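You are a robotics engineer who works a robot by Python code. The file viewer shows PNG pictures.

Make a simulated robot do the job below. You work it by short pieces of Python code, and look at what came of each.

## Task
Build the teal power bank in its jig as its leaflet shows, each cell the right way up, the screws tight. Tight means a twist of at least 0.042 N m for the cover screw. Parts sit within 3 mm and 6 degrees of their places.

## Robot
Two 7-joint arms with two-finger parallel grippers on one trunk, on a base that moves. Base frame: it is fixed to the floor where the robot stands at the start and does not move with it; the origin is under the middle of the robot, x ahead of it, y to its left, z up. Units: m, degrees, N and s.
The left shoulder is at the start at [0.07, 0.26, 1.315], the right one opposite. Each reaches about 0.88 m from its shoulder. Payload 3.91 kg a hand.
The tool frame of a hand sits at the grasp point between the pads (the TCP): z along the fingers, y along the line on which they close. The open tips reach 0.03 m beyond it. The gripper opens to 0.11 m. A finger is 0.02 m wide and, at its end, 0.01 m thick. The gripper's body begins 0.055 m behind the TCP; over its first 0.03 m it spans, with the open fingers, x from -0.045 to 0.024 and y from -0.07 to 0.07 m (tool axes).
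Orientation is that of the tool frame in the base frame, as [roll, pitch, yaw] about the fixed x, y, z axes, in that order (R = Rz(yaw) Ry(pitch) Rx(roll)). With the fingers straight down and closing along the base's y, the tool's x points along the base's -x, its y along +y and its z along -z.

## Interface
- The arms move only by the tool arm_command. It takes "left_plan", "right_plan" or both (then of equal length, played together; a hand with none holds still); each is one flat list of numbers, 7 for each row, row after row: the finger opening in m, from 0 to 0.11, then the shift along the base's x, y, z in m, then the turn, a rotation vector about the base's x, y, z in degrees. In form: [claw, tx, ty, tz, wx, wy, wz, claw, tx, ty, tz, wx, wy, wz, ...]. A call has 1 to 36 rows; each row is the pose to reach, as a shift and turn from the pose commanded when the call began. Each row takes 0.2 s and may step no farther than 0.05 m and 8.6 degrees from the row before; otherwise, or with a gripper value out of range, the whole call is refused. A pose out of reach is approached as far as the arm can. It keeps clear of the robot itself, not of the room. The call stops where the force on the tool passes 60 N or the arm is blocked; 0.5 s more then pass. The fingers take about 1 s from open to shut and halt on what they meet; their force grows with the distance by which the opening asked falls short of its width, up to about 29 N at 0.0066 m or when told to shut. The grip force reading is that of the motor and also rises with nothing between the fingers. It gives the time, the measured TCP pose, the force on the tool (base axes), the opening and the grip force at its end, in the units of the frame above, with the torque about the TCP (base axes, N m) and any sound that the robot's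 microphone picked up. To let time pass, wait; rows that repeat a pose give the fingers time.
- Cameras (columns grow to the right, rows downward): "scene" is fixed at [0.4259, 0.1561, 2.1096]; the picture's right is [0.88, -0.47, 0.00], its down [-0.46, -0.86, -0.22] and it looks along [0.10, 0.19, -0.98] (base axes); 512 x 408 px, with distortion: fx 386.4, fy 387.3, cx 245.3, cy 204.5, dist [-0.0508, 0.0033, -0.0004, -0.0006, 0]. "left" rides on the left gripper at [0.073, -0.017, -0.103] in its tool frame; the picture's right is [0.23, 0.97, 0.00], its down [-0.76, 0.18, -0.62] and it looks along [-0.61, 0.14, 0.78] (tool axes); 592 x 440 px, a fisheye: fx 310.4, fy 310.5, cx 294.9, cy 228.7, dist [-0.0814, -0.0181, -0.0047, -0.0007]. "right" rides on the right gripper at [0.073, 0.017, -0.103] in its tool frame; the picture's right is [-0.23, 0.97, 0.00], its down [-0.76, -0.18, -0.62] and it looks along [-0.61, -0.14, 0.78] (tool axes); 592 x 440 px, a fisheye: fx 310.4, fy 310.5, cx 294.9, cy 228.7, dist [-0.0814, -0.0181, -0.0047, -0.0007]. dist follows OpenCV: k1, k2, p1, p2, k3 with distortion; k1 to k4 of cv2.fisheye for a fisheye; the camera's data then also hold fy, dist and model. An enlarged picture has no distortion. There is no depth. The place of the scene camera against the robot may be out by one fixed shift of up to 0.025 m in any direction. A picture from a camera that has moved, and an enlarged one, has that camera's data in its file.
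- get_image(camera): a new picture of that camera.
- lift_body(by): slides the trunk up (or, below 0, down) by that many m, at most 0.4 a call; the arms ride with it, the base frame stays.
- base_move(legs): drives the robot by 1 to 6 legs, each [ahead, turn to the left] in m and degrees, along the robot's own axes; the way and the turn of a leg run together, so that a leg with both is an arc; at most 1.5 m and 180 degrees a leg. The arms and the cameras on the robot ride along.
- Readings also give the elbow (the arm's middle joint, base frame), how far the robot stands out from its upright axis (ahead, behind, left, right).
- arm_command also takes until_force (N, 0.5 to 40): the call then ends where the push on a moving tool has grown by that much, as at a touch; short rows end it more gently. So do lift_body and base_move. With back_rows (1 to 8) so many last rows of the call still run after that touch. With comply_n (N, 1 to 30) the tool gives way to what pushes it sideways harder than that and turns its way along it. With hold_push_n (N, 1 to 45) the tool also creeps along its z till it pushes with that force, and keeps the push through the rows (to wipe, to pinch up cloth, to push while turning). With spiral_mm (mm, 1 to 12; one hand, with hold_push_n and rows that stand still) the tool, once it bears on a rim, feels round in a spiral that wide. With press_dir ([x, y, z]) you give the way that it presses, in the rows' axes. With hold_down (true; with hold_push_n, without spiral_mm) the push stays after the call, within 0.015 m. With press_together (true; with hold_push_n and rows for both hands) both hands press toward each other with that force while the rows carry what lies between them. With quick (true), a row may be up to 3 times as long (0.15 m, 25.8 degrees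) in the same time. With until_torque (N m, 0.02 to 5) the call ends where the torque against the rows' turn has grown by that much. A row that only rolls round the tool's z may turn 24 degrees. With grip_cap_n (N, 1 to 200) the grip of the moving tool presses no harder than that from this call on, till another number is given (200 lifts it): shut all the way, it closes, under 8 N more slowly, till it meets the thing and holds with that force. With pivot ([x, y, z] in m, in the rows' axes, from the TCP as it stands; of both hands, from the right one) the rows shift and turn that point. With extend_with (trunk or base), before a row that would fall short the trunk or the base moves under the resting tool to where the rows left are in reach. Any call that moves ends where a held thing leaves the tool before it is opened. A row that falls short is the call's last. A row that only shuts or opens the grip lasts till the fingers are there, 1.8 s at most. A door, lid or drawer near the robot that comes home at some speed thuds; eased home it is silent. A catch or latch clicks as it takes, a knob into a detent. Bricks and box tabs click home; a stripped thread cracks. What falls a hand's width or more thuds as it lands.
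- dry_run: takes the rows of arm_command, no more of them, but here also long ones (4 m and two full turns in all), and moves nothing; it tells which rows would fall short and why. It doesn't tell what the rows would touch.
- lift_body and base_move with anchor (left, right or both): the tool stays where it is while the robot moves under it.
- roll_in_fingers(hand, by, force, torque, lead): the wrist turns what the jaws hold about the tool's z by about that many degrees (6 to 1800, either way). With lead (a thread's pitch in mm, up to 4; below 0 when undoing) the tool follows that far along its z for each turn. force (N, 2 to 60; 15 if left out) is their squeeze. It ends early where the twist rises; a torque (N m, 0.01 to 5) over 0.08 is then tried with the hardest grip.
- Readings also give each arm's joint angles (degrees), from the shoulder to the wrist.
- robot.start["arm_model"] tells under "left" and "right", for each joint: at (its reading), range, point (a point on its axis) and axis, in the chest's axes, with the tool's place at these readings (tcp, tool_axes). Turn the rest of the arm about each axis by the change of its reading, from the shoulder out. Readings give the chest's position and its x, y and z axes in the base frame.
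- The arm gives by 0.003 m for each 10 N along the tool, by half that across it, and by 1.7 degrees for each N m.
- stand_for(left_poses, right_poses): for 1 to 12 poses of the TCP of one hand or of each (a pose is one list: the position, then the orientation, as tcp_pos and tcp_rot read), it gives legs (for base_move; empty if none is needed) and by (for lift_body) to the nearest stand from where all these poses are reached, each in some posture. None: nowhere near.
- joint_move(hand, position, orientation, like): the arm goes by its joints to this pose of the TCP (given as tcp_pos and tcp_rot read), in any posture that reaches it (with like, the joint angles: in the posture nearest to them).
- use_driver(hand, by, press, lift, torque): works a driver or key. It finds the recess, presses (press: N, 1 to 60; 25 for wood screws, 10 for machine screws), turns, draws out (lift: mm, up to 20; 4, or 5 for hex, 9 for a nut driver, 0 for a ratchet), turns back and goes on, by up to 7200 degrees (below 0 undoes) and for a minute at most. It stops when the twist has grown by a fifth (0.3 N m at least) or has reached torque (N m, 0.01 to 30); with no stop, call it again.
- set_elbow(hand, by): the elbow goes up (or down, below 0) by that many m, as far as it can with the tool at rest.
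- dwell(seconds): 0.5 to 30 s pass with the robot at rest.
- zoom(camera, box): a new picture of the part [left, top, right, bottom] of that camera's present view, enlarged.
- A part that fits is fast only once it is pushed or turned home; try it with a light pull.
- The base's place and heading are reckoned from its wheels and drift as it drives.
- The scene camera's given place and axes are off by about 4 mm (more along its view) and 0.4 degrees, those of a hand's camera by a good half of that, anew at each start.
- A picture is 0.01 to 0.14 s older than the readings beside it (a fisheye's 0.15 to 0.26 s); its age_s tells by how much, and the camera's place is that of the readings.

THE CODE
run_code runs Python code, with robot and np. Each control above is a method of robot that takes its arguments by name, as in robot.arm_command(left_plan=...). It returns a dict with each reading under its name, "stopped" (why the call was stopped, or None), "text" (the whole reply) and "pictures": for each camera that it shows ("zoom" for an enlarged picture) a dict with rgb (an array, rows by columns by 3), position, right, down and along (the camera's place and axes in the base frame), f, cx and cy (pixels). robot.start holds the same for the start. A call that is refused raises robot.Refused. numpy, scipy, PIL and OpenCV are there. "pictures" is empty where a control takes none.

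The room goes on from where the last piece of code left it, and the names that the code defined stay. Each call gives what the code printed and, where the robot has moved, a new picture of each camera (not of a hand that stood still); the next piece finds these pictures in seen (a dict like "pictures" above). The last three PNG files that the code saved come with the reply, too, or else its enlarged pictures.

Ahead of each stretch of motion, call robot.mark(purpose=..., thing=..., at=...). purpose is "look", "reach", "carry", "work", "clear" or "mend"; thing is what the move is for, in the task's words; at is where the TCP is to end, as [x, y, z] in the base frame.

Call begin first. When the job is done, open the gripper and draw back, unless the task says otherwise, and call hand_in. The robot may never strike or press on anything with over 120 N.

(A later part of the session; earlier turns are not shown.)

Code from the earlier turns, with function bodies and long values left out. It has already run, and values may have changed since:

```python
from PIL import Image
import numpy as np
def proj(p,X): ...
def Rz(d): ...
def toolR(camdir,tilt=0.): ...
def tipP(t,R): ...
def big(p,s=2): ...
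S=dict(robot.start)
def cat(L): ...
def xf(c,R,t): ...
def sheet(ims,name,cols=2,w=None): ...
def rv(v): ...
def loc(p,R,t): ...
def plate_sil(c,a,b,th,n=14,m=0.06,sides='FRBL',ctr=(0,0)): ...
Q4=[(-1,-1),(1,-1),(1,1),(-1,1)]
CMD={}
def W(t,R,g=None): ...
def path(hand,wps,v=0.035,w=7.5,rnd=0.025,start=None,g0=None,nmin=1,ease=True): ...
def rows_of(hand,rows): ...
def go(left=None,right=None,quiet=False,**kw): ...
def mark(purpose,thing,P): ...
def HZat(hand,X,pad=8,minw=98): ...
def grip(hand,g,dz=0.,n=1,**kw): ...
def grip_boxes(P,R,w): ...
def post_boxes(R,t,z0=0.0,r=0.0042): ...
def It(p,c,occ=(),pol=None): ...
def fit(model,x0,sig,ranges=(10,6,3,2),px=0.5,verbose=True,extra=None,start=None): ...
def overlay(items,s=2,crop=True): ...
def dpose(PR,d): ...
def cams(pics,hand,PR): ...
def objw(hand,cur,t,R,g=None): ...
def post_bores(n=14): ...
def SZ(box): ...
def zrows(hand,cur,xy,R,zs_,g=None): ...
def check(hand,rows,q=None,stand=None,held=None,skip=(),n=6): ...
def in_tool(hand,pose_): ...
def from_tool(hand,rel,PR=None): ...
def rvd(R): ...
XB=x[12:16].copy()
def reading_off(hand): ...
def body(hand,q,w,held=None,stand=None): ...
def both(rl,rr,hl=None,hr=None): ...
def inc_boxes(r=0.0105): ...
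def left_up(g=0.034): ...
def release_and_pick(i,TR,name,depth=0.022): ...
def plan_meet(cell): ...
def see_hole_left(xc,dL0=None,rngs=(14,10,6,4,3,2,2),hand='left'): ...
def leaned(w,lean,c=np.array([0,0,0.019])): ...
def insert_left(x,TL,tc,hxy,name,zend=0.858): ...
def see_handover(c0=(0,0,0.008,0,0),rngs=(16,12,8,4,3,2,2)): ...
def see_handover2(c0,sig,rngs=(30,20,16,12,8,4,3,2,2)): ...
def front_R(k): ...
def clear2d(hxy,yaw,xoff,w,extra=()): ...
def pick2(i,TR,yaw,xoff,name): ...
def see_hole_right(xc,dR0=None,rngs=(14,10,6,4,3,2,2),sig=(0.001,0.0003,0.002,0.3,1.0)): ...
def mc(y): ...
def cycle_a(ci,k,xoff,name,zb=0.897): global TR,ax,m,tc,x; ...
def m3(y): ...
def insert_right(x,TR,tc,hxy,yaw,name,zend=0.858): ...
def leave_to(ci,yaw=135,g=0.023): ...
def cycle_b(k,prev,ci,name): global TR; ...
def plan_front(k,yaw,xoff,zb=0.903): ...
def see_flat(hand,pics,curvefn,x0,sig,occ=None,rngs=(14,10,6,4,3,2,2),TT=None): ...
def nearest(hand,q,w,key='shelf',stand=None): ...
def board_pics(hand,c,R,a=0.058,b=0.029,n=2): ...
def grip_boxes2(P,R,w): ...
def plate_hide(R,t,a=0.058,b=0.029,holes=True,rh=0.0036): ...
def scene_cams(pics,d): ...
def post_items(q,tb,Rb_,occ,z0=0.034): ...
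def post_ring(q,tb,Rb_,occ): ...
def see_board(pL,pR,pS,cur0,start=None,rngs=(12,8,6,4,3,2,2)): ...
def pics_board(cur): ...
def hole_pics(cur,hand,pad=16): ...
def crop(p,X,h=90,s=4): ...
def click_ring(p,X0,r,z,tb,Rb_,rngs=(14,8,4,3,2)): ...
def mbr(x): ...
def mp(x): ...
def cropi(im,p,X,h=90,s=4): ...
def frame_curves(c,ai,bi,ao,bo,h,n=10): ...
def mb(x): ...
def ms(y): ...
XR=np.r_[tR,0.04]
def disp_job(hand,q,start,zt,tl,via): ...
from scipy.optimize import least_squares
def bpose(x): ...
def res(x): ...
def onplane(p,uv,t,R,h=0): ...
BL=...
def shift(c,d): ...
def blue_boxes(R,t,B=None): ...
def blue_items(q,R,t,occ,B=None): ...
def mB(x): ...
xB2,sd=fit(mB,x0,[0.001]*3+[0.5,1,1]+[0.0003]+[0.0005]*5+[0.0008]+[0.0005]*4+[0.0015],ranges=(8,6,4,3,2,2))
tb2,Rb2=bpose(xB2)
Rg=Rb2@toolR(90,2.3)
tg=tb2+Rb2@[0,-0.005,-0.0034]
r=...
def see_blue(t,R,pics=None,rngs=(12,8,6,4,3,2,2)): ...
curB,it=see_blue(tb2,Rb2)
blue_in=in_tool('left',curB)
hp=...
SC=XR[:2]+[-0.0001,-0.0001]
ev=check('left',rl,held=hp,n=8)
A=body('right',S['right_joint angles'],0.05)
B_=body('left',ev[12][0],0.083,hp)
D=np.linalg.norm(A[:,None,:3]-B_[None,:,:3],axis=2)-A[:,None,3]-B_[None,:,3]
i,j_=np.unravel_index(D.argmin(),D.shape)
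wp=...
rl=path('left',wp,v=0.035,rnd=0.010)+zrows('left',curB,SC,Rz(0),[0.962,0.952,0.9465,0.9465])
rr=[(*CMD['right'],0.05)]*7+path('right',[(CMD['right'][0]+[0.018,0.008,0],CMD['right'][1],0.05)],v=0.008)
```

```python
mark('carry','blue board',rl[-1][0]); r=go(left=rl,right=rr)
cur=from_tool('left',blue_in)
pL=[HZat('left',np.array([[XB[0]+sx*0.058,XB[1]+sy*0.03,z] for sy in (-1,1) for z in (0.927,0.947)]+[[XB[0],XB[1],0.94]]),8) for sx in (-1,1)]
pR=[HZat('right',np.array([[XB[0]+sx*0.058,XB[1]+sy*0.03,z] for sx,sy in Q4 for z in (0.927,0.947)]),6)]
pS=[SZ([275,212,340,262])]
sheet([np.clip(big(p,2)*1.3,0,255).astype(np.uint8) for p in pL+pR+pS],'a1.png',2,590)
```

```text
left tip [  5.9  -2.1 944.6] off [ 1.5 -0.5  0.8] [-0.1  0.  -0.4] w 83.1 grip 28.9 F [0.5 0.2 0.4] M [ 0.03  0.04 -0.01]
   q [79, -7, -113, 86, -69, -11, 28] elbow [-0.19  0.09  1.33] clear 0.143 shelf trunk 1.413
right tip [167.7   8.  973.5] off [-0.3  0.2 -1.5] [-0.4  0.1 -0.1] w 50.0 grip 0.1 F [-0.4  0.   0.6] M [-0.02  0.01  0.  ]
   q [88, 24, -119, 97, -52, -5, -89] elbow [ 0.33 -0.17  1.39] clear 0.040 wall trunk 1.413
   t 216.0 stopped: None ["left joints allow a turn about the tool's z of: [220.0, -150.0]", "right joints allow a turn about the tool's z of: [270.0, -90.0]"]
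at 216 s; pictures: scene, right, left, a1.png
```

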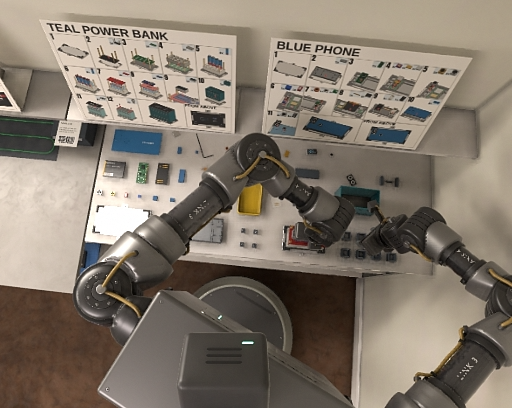

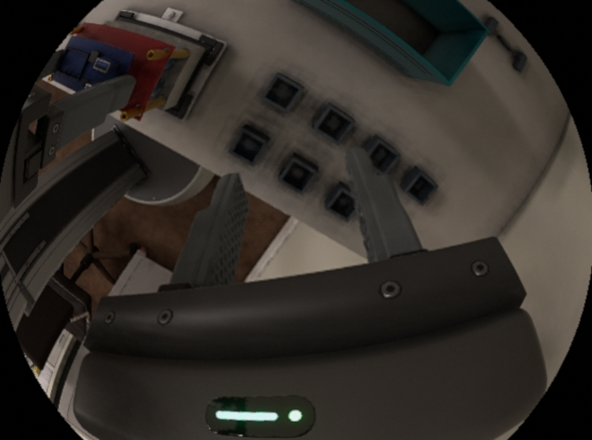

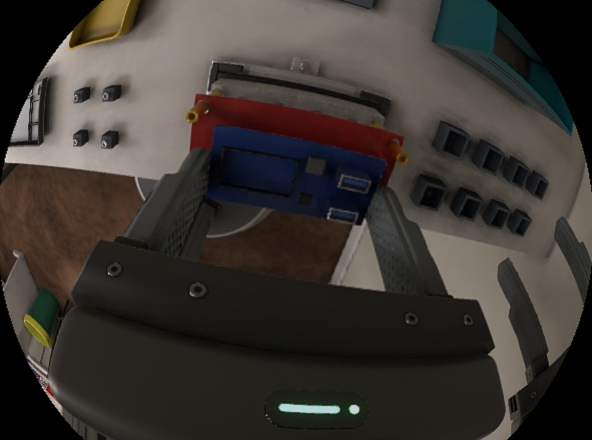

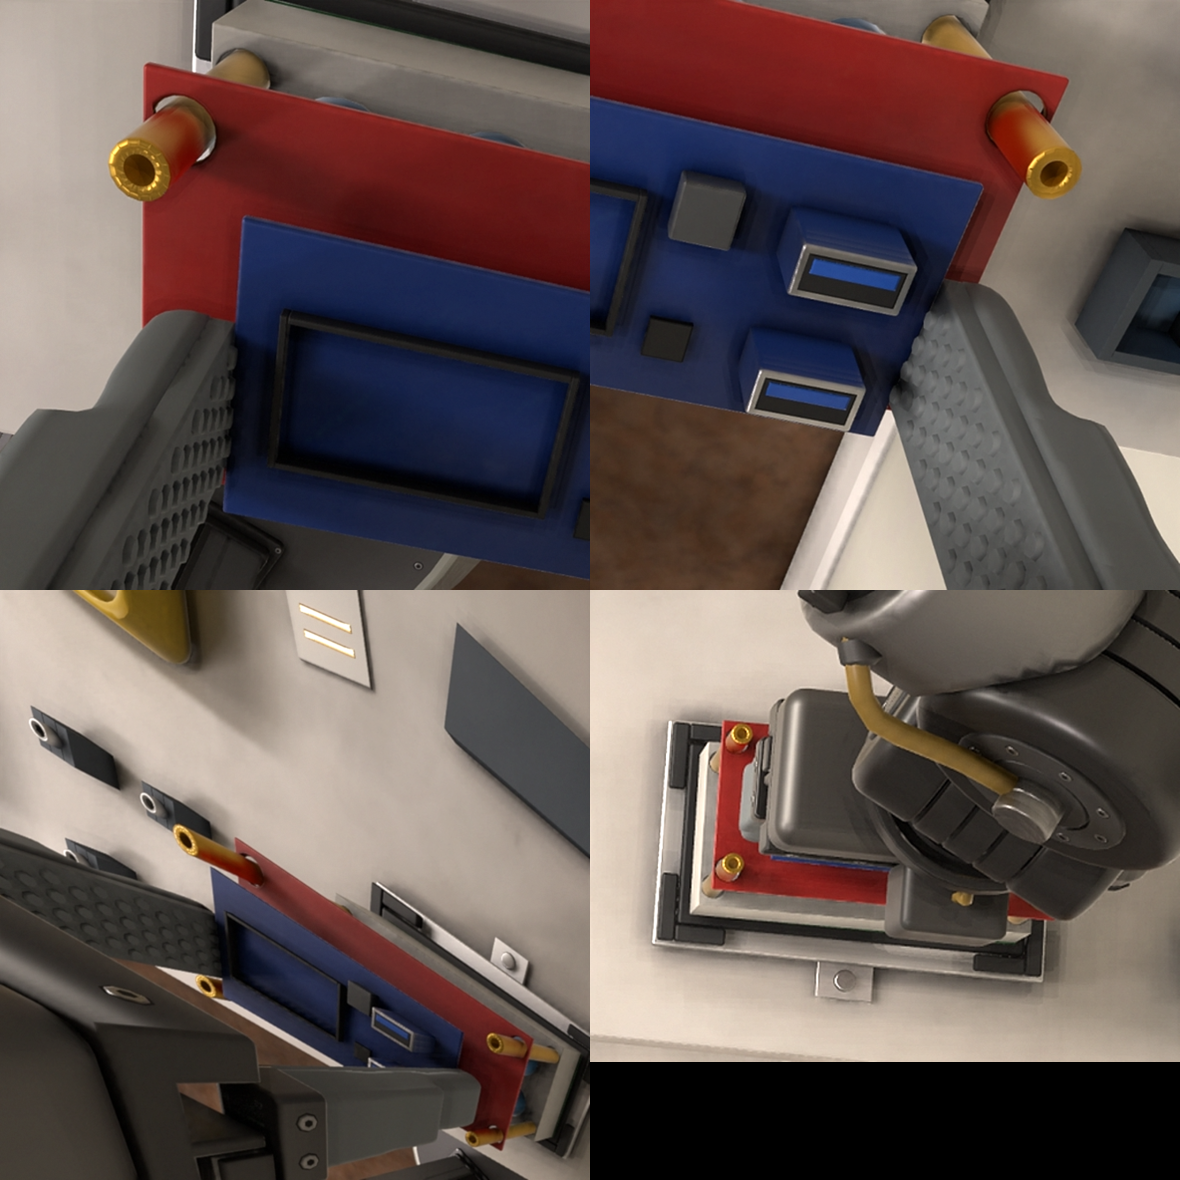

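```python
def rect_hide(R,t,a,b,z0=-0.0016,z1=0): return [(R,t,[-a,-b,z0],[a,b,z1])]
def see_blue_on(pL,pR,start=None,rngs=(14,10,6,4,3,2,2),held=True,blue0=None):
    tb=XB[:3]; Rb_=Rz(XB[3]); dl=reading_off('left')*[0.7,0.7,1,0.8,0.8,0.8]; dr=reading_off('right')*[0.7,0.7,1,0.8,0.8,0.8]
    def poses(x):
        TL=dpose(CMD['left'],x[:6]); TR=dpose(CMD['right'],x[6:12]); t,R=from_tool('left',blue_in,TL) if held else blue0
        return TL,TR,t+x[12:15],rv(x[15:18])@R,XR[:3]+x[18:21],Rz(XR[3]+x[21])
    def m(x):
        TL,TR,t,R,tr,Rr=poses(x); gb=grip_boxes2(*TL,S['left_width']+0.001)+grip_boxes(*TR,S['right_width']); bb=rect_hide(R,t,0.0425,0.0205)+blue_boxes(R,t); pbx=post_boxes(Rb_,tb,0.071); out=[]
        for q in cams(pL,'left',TL)+cams(pR,'right',TR):
            out+=blue_items(q,R,t,gb+pbx)[::2]
            out.append(It(q,xf(plate_sil(loc(q,Rr,tr),0.0579,0.0289,0.0016,30),Rr,tr),gb+bb+pbx))
            out+=post_items(q,tb,Rb_,gb+bb,0.074); out.append(It(q,xf(post_bores(),Rb_,tb),gb+bb))
        return out
    x,sd=fit(m,np.r_[dl,dr,np.zeros(10)],[0.0015]*3+[0.25]*3+[0.0015]*3+[0.25]*3+([0.0004]*3+[0.6,0.3,0.3] if held else [0.002]*3+[1.5,1.5,1])+[0.0003,0.0003,0.0003,0.2],ranges=rngs,start=start)
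    TL,TR,t,R,tr,Rr=poses(x); print((x*1000).round(2)); print('blue vs red',((t-tr)*1000).round(2),rvd(R@Rr.T).round(2)); return x,m,(t,R),(tr,Rr)
x,m,curB,curR=see_blue_on(pL,pR); sheet(overlay(m(x)),'a1.png',3,590)
```

```text
fit: 612 edges, median 0.29 px, inliers 87% | 29:0.30 15:0.13 49:0.28 14:0.73 30:0.45 48:0.26 20:0.03 51:0.13 14:0.61 47:0.66 24:0.49 59:0.26 156:0.35 56:0.24
[   0.68   -0.82    1.94    9.28 -339.6  -341.97    0.48   -0.09   -4.   -515.17  253.87   71.45   -0.17    0.24    0.57  454.39 -228.79  143.23   -0.49
   -0.09    0.39   55.01]
blue vs red [ 1.09 -0.58 20.88] [ 0.47 -0.57 -0.3 ]
at 216 s; pictures: a1.png
```

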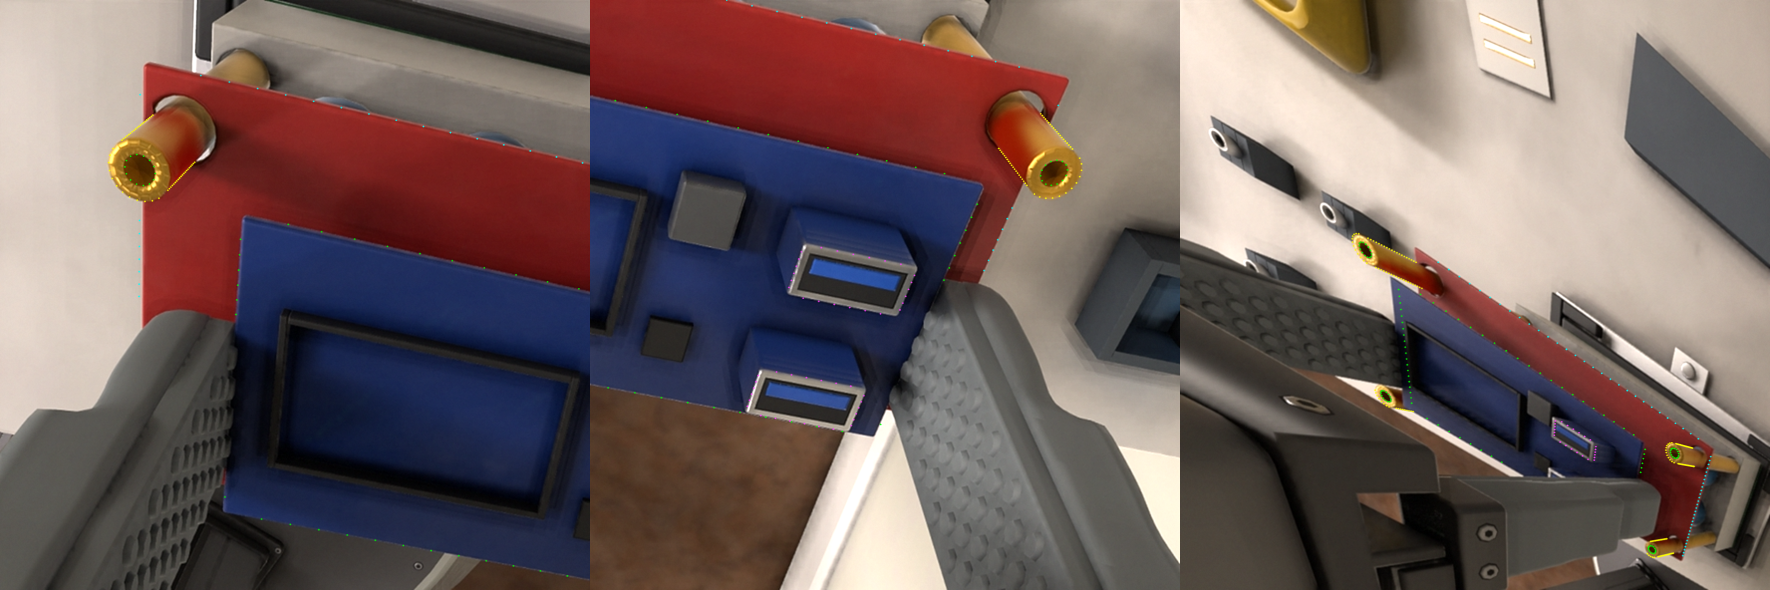

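```python
def pics_blue(cur):
    pL=[HZat('left',np.array([[XB[0]+sx*0.058,XB[1]+0.03,0.927],[XB[0]+sx*0.056,XB[1]+0.022,0.947],cur[0]+[sx*0.03,0.0,0]]),10) for sx in (-1,1)]+[HZat('left',np.array([cur[0]+[sx*0.042,sy*0.02,0] for sx,sy in Q4]),10)]
    pR=[HZat('right',np.array([[XB[0]+u_,XB[1]+sy*0.03,z] for sy in (-1,1) for u_ in us for z in (0.927,0.947)]),6) for us in ((-0.058,-0.01),(0.01,0.058))]
    return pL,pR
PBl=pics_blue(cur)
x0=x.copy(); x0[18]=0.0; x,m,curB,curR=see_blue_on(*PBl,start=x0,rngs=(12,10,8,6,4,3,3)); sheet(overlay(m(x)),'a1.png',3,590)
```

```text
fit: 939 edges, median 0.34 px, inliers 81% | 11:0.10 9:0.47 50:0.56 14:0.88 12:1.00 17:0.61 17:0.13 52:0.25 14:0.66 55:0.31 48:0.30 37:0.17 38:0.23 49:0.84 24:0.66 44:0.23 116:0.36 40:0.30 48:0.69 23:0.69 60:0.29 130:0.29 31:0.70
[   0.66   -0.88    1.84   64.04 -365.38 -303.92    0.36    0.11   -4.   -701.01  228.89   67.35   -0.21    0.24    0.61   50.28 -423.91  183.13   -0.45
   -0.09    0.32   62.94]
blue vs red [ 1.   -0.62 20.91] [ 0.12 -0.79 -0.22]
at 216 s; pictures: a1.png
```

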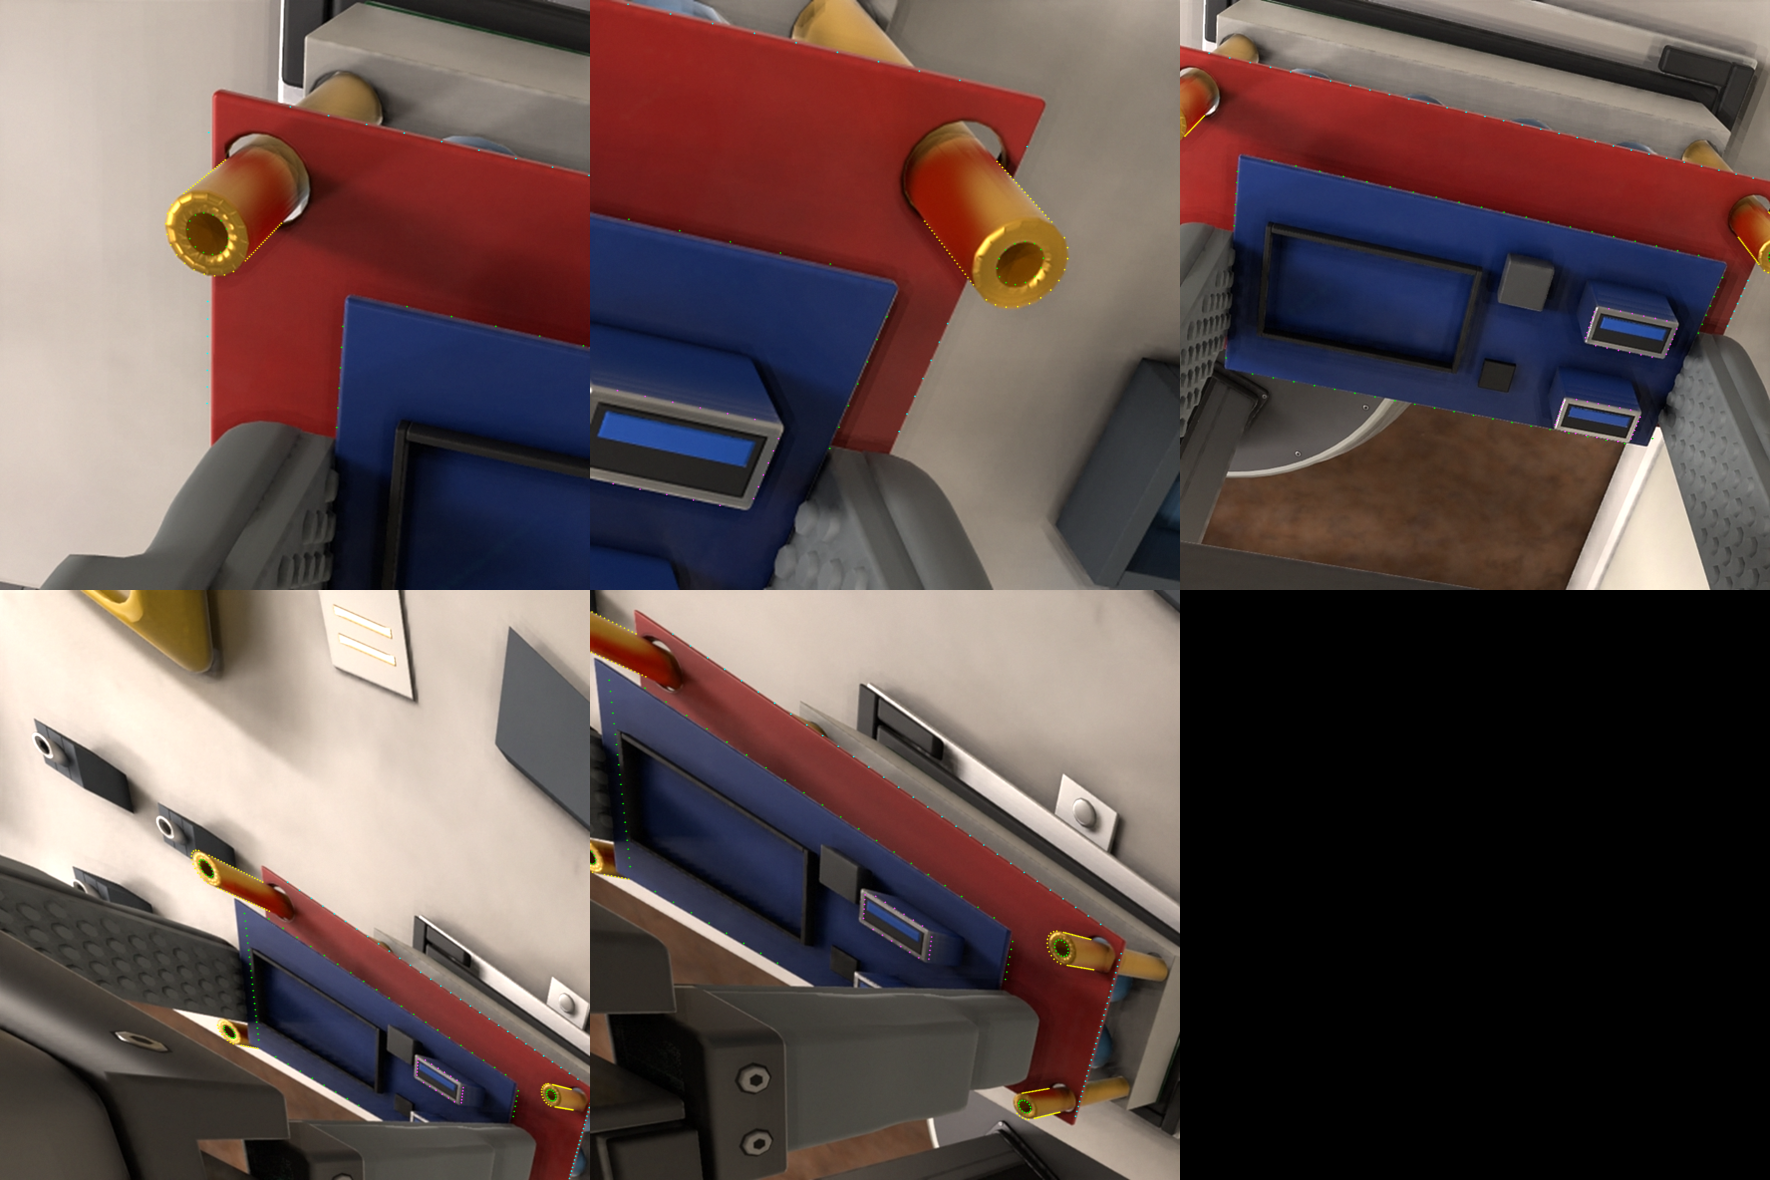

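```python
def cams_on_stack(pL,pR,cur,x0=None,rngs=(14,10,6,4,3,2,2),hide=None):
    tb=XB[:3]; Rb_=Rz(XB[3]); dl=reading_off('left')*[0.7,0.7,1,0.8,0.8,0.8]; dr=reading_off('right')*[0.7,0.7,1,0.8,0.8,0.8]
    bb=rect_hide(cur[1],cur[0],0.045,0.022,-0.003,0.003)+blue_boxes(cur[1],cur[0]) if hide is None else hide
    def m(x):
        TL=dpose(CMD['left'],x[:6]); TR=dpose(CMD['right'],x[6:12]); tr=XR[:3]+x[12:15]; Rr=Rz(XR[3]+x[15])
        gb=grip_boxes2(*TL,S['left_width']+0.001)+grip_boxes(*TR,S['right_width']); pbx=post_boxes(Rb_,tb,0.071); out=[]
        for q in cams(pL,'left',TL)+cams(pR,'right',TR):
            c=loc(q,Rr,tr); out.append(It(q,xf(cat([plate_sil(c,x[16],x[17],0.0016,40)]),Rr,tr),gb+bb+pbx))
            out+=post_items(q,tb,Rb_,gb+bb,0.074); out.append(It(q,xf(post_bores(),Rb_,tb),gb+bb))
        return out
    x,sd=fit(m,np.r_[dl,dr,np.zeros(4),0.0579,0.0289],[0.002]*3+[0.25]*3+[0.002]*3+[0.25]*3+[0.0003,0.0003,0.0003,0.2,0.0001,0.0001],ranges=rngs,start=x0)
    print((x*1000).round(2)); return x,m,dpose(CMD['left'],x[:6]),dpose(CMD['right'],x[6:12]),(XR[:3]+x[12:15],Rz(XR[3]+x[15]))
xs_,ms_,TL,TR,curR=cams_on_stack(*PBl,curB,x0=np.r_[x[:12],0,0,0,0,0.0579,0.0289],rngs=(8,6,4,3,3,2))
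qL=cams(PBl[0],'left',TL); qR=cams(PBl[1],'right',TR); k=592/590
obs=[(qL[0],(347,297),(-1,1)),(qL[1],(306,283),(1,1)),(qR[1],(418,341),(1,1)),(qR[0],(236,306),(-1,1)),(qL[2],(45,369),(-1,-1)),(qL[2],(468,446),(1,-1))]
def res(y):
    t=curB[0]+y[:3]; R=rv(y[3:6])
    return np.concatenate([proj(q,np.array([t+R@[s[0]*0.042,s[1]*0.02,0]]))[0]-np.array(uv)*k for q,uv,s in obs])
s=least_squares(res,np.zeros(6),x_scale=[0.001]*3+[1]*3); print(s.x*1000,s.fun.round(1)); c2=(curB[0]+s.x[:3],rv(s.x[3:6])); print((c2[0]-curR[0])*1000)
def m2(y):
    t=c2[0]+y[:3]; R=rv(y[3:6])@c2[1]; gb=grip_boxes2(*TL,S['left_width']+0.001)+post_boxes(Rz(XB[3]),XB[:3],0.071)
    return sum([blue_items(q,R,t,gb)[::2] for q in qL+qR],[])
y,sd=fit(m2,np.zeros(6),[0.001]*3+[1]*3,ranges=(4,3,3,2,2)); curB=(c2[0]+y[:3],rv(y[3:6])@c2[1]); print('blue vs red',((curB[0]-curR[0])*1000).round(2),rvd(curB[1]@curR[1].T).round(2))
sheet(overlay(ms_(xs_)+m2(y)),'a1.png',3,590)
```

```text
fit: 661 edges, median 0.23 px, inliers 91% | 19:0.28 50:0.64 14:1.06 21:0.10 52:0.17 14:0.71 49:0.16 39:0.37 60:0.14 88:0.26 42:0.30 80:0.23 103:0.22 30:0.23
[   0.98   -0.79    1.92  -14.95   37.77 -412.51    0.19   -0.28   -3.15 -395.04   38.98   54.82   -0.36   -0.08    0.36   53.07   57.65   28.89]
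[   0.0837    0.3314    0.4203  247.3155  687.4908 -562.51  ] [-4.9 -0.4  3.   1.   5.9 -0.3  2.   2.2 -2.2 -0.3 -1.3 -0.2]
[ 0.998  -0.3036 21.2865]
fit: 259 edges, median 0.62 px, inliers 64% | 11:0.08 11:0.47 17:0.17 53:0.44 48:0.22 41:0.88 16:1.48 44:0.94 18:1.75
blue vs red [ 1.11 -0.63 20.99] [-0.19  0.74 -0.79]
at 216 s; pictures: a1.png
```

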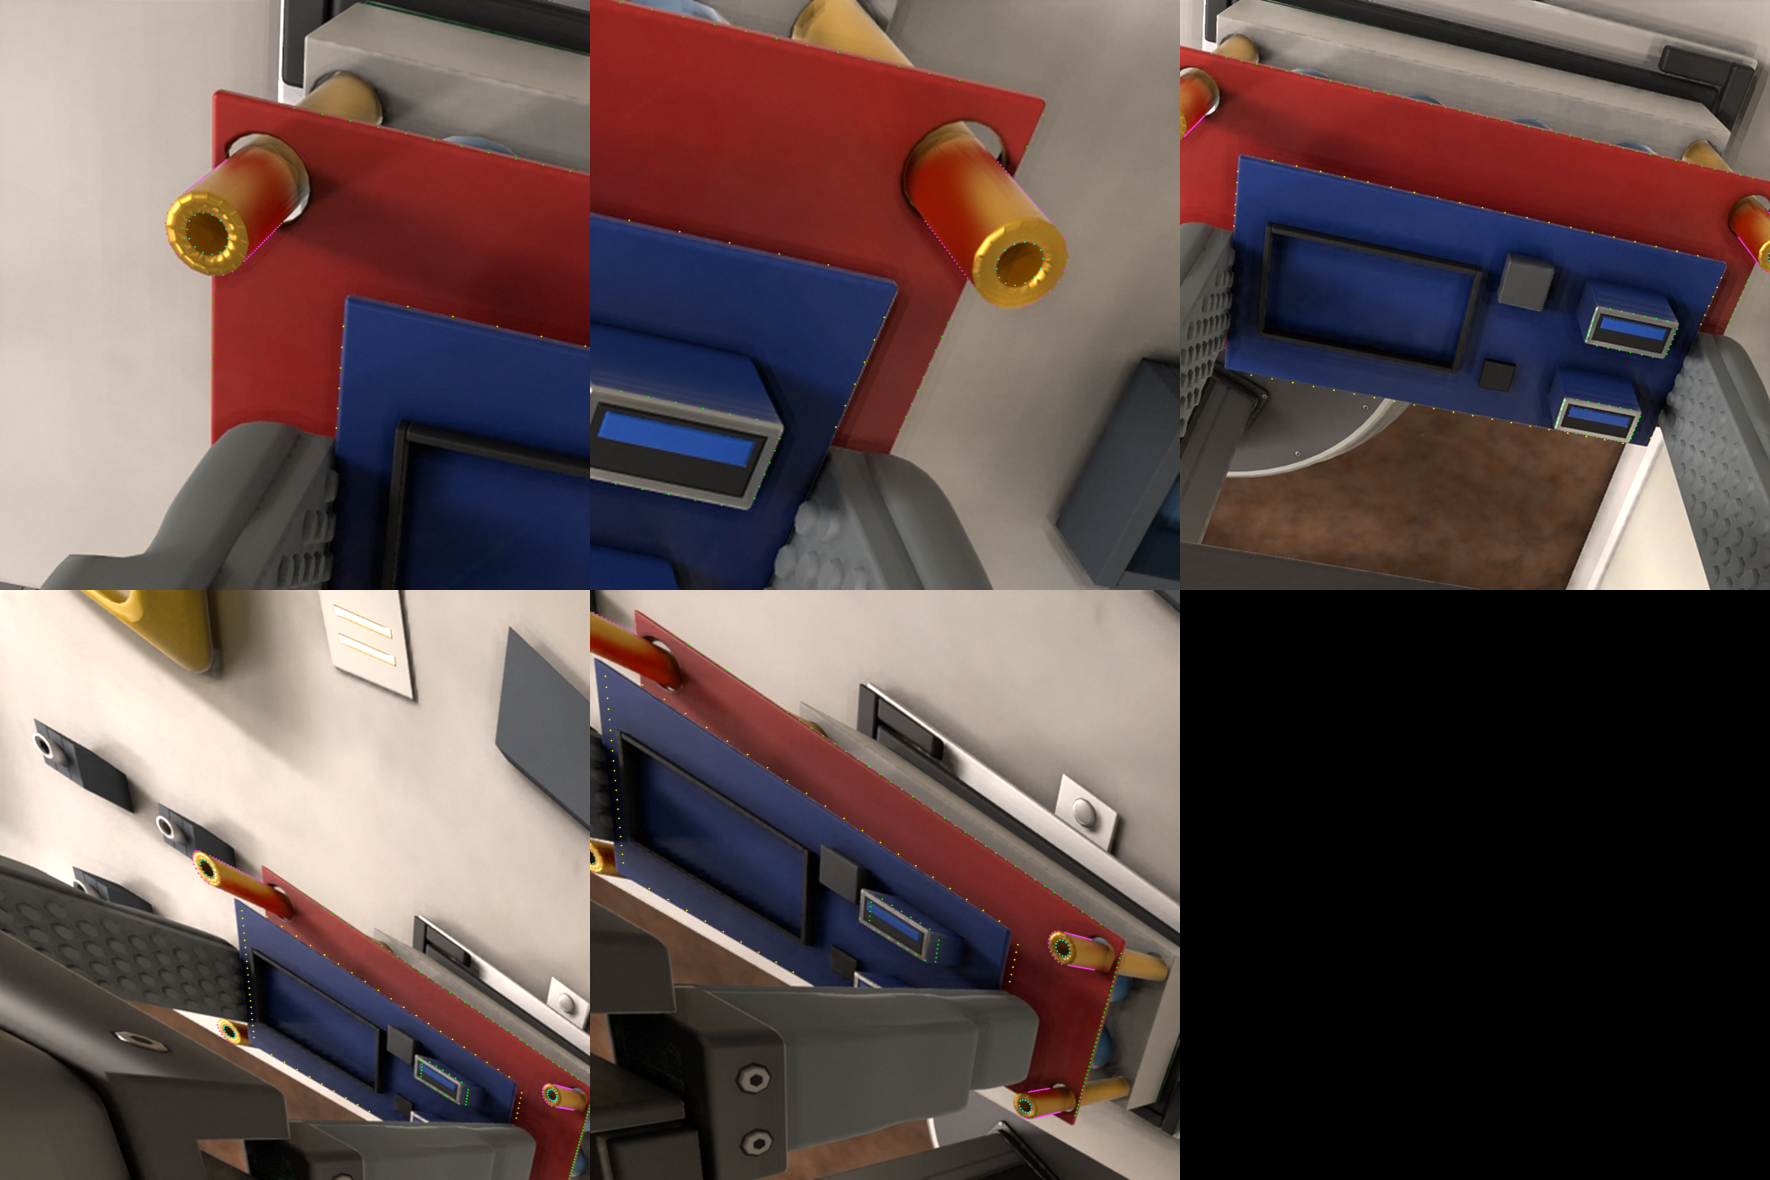

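```python
def res(y):
    t=curB[0]+y[:3]; R=rv(y[3:6])
    return np.r_[np.concatenate([proj(q,np.array([t+R@[s[0]*y[6],s[1]*y[7],0]]))[0]-np.array(uv)*k for q,uv,s in obs]),y[3:5]/0.3]
s=least_squares(res,np.r_[np.zeros(6),0.0417,0.0198],x_scale=[0.001]*3+[1]*3+[0.001]*2); print(s.x*1000,s.fun.round(1)); c2=(curB[0]+s.x[:3],rv(s.x[3:6]))
kk=['a','b','uu','uh','ua','ub','uv']
def m2(y):
    t=c2[0]+y[:3]; R=rv(y[3:6])@c2[1]; gb=grip_boxes2(*TL,S['left_width']+0.001)+post_boxes(Rz(XB[3]),XB[:3],0.071); B=dict(BL); B.update(zip(kk,y[6:]))
    return sum([blue_items(q,R,t,gb,B)[::2] for q in qL+qR],[])
y,sd=fit(m2,np.r_[np.zeros(6),s.x[6:8],[BL[a]*0.99 for a in kk[2:]]],[0.001]*3+[1]*3+[0.0004]*7,ranges=(5,4,3,3,2,2)); curB=(c2[0]+y[:3],rv(y[3:6])@c2[1]); print('blue vs red',((curB[0]-curR[0])*1000).round(2),rvd(curB[1]@curR[1].T).round(2),y[6:]*1000)
sheet(overlay(m2(y))[2:],'a1.png',3,590)
```

```text
[  -0.1282    0.8406    1.2696 -179.1904  576.8184 -575.3076   41.4552   19.7569] [-0.3  0.2  0.7  1.   1.5 -3.5  0.8  0.9 -0.4 -0.5 -1.6 -0.2 -0.6  1.9]
fit: 295 edges, median 0.29 px, inliers 80% | 12:0.14 18:0.33 17:0.09 67:0.28 48:0.22 46:0.53 25:0.45 41:0.43 21:0.70
blue vs red [ 0.98  0.4  22.75] [ 0.16  0.69 -0.79] [41.5288 19.5805 25.5144 11.517   7.1866  3.4695  8.9108]
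at 216 s; pictures: a1.png
```

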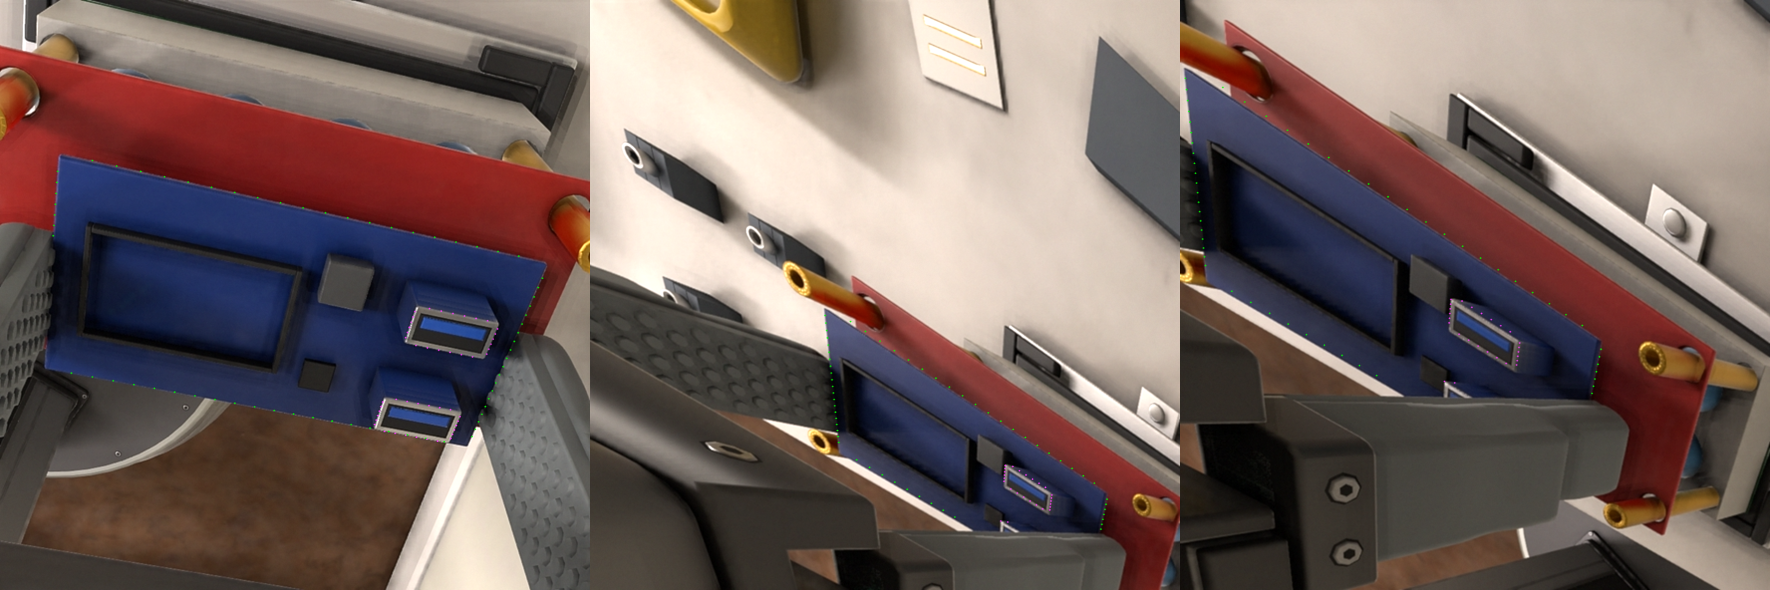

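```python
def joint_blue(pL,pR,xs0,cB,sz,rngs=(5,4,3,3,2,2)):
    tb=XB[:3]; Rb_=Rz(XB[3]); dl=reading_off('left')*[0.7,0.7,1,0.8,0.8,0.8]; dr=reading_off('right')*[0.7,0.7,1,0.8,0.8,0.8]
    def poses(x): return dpose(CMD['left'],x[:6]),dpose(CMD['right'],x[6:12]),XR[:3]+x[12:15],Rz(XR[3]+x[15]),cB[0]+x[18:21],rv(x[21:24])@cB[1]
    def m(x):
        TL,TR,tr,Rr,t,R=poses(x); B=dict(BL); B.update(zip(kk,x[24:])); bb=rect_hide(R,t,0.0428,0.0208)+blue_boxes(R,t)
        gb=grip_boxes2(*TL,S['left_width']+0.001)+grip_boxes(*TR,S['right_width']); pbx=post_boxes(Rb_,tb,0.071); out=[]
        for q in cams(pL,'left',TL)+cams(pR,'right',TR):
            out.append(It(q,xf(plate_sil(loc(q,Rr,tr),x[16],x[17],0.0016,40),Rr,tr),gb+bb+pbx))
            out+=post_items(q,tb,Rb_,gb+bb,0.074); out.append(It(q,xf(post_bores(),Rb_,tb),gb+bb)); out+=blue_items(q,R,t,gb+pbx,B)[::2]
        return out
    x0=np.r_[dl,dr,np.zeros(4),0.0578,0.0289,np.zeros(6),sz]; st_=x0.copy(); st_[:18]=xs0[:18]
    x,sd=fit(m,x0,[0.003]*3+[0.4]*3+[0.003]*3+[0.4]*3+[0.0003,0.0003,0.0005,0.2,0.0001,0.0001]+[0.002]*3+[1]*3+[0.0004]*7,ranges=rngs,start=st_)
    TL,TR,tr,Rr,t,R=poses(x); print((x*1000).round(2)); print('blue vs red',((t-tr)*1000).round(2),rvd(R@Rr.T).round(2),'sd',(sd[18:24]*1000).round(2)); return x,m,(t,R),(tr,Rr)
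xj_,mj,cB2,cR2=joint_blue(*PBl,xs_,curB,y[6:],rngs=(6,6,5,4,3,3,2,2))
sheet(overlay(mj(xj_)),'a1.png',3,590)
```

```text
fit: 981 edges, median 0.23 px, inliers 88% | 20:0.28 49:0.44 14:1.00 12:0.15 21:0.09 51:0.16 14:0.67 17:0.34 17:0.09 49:0.16 38:0.30 67:0.27 48:0.22 61:0.13 103:0.25 41:0.29 46:0.52 25:0.40 80:0.19 115:0.23 31:0.32 41:0.39 21:0.85
[   0.92   -0.8     1.91  -21.88  -48.07 -388.24    0.16   -0.18   -3.09 -475.33   20.34   57.46   -0.34   -0.07    0.43   58.63   57.62   28.89   -0.02
   -0.01   -0.02  -32.42  -10.32   -6.78   41.54   19.58   25.5    11.53    7.19    3.47    8.91]
blue vs red [ 0.93  0.38 22.66] [ 0.13  0.68 -0.81] sd [  0.04   0.04   0.07 141.09  71.69  40.68]
at 216 s; pictures: a1.png
```

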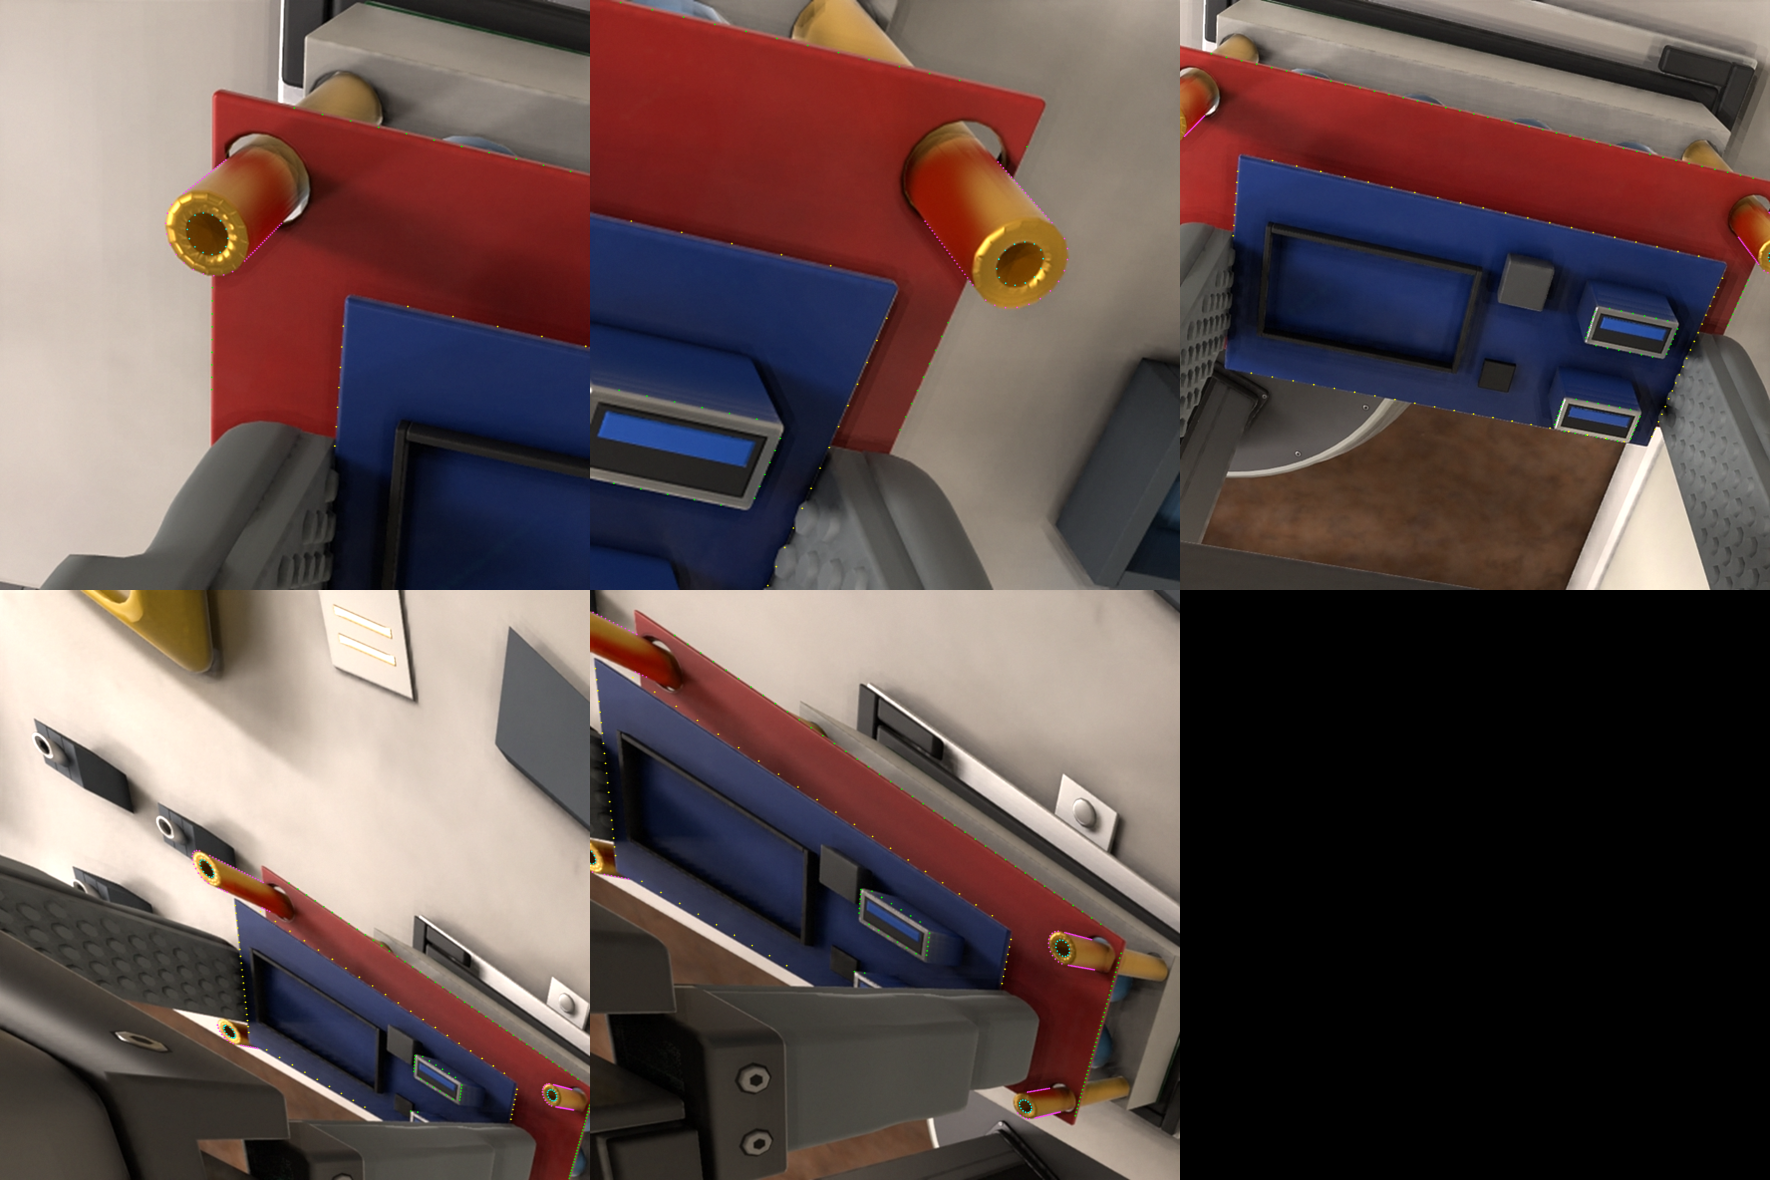

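```python
ims=overlay(mj(xj_),s=3); Image.fromarray(ims[4][100:1350,:1750]).save('a1.png'); Image.fromarray(ims[2][150:1400,:1776]).save('a2.png')
print([(p['f'],p['cx'],p['cy'],p['rgb'].shape) for p in PBl[1]+PBl[0]])
```

```text
[(362.9, 778.0, 778.0, (592, 592, 3)), (535.0, 804.8, 759.2, (592, 592, 3)), (1530.2, 774.4, 852.7, (592, 592, 3)), (1954.8, -307.0, 735.8, (592, 592, 3)), (823.7, 289.1, 454.4, (592, 592, 3))]
at 216 s; pictures: a1.png, a2.png
```

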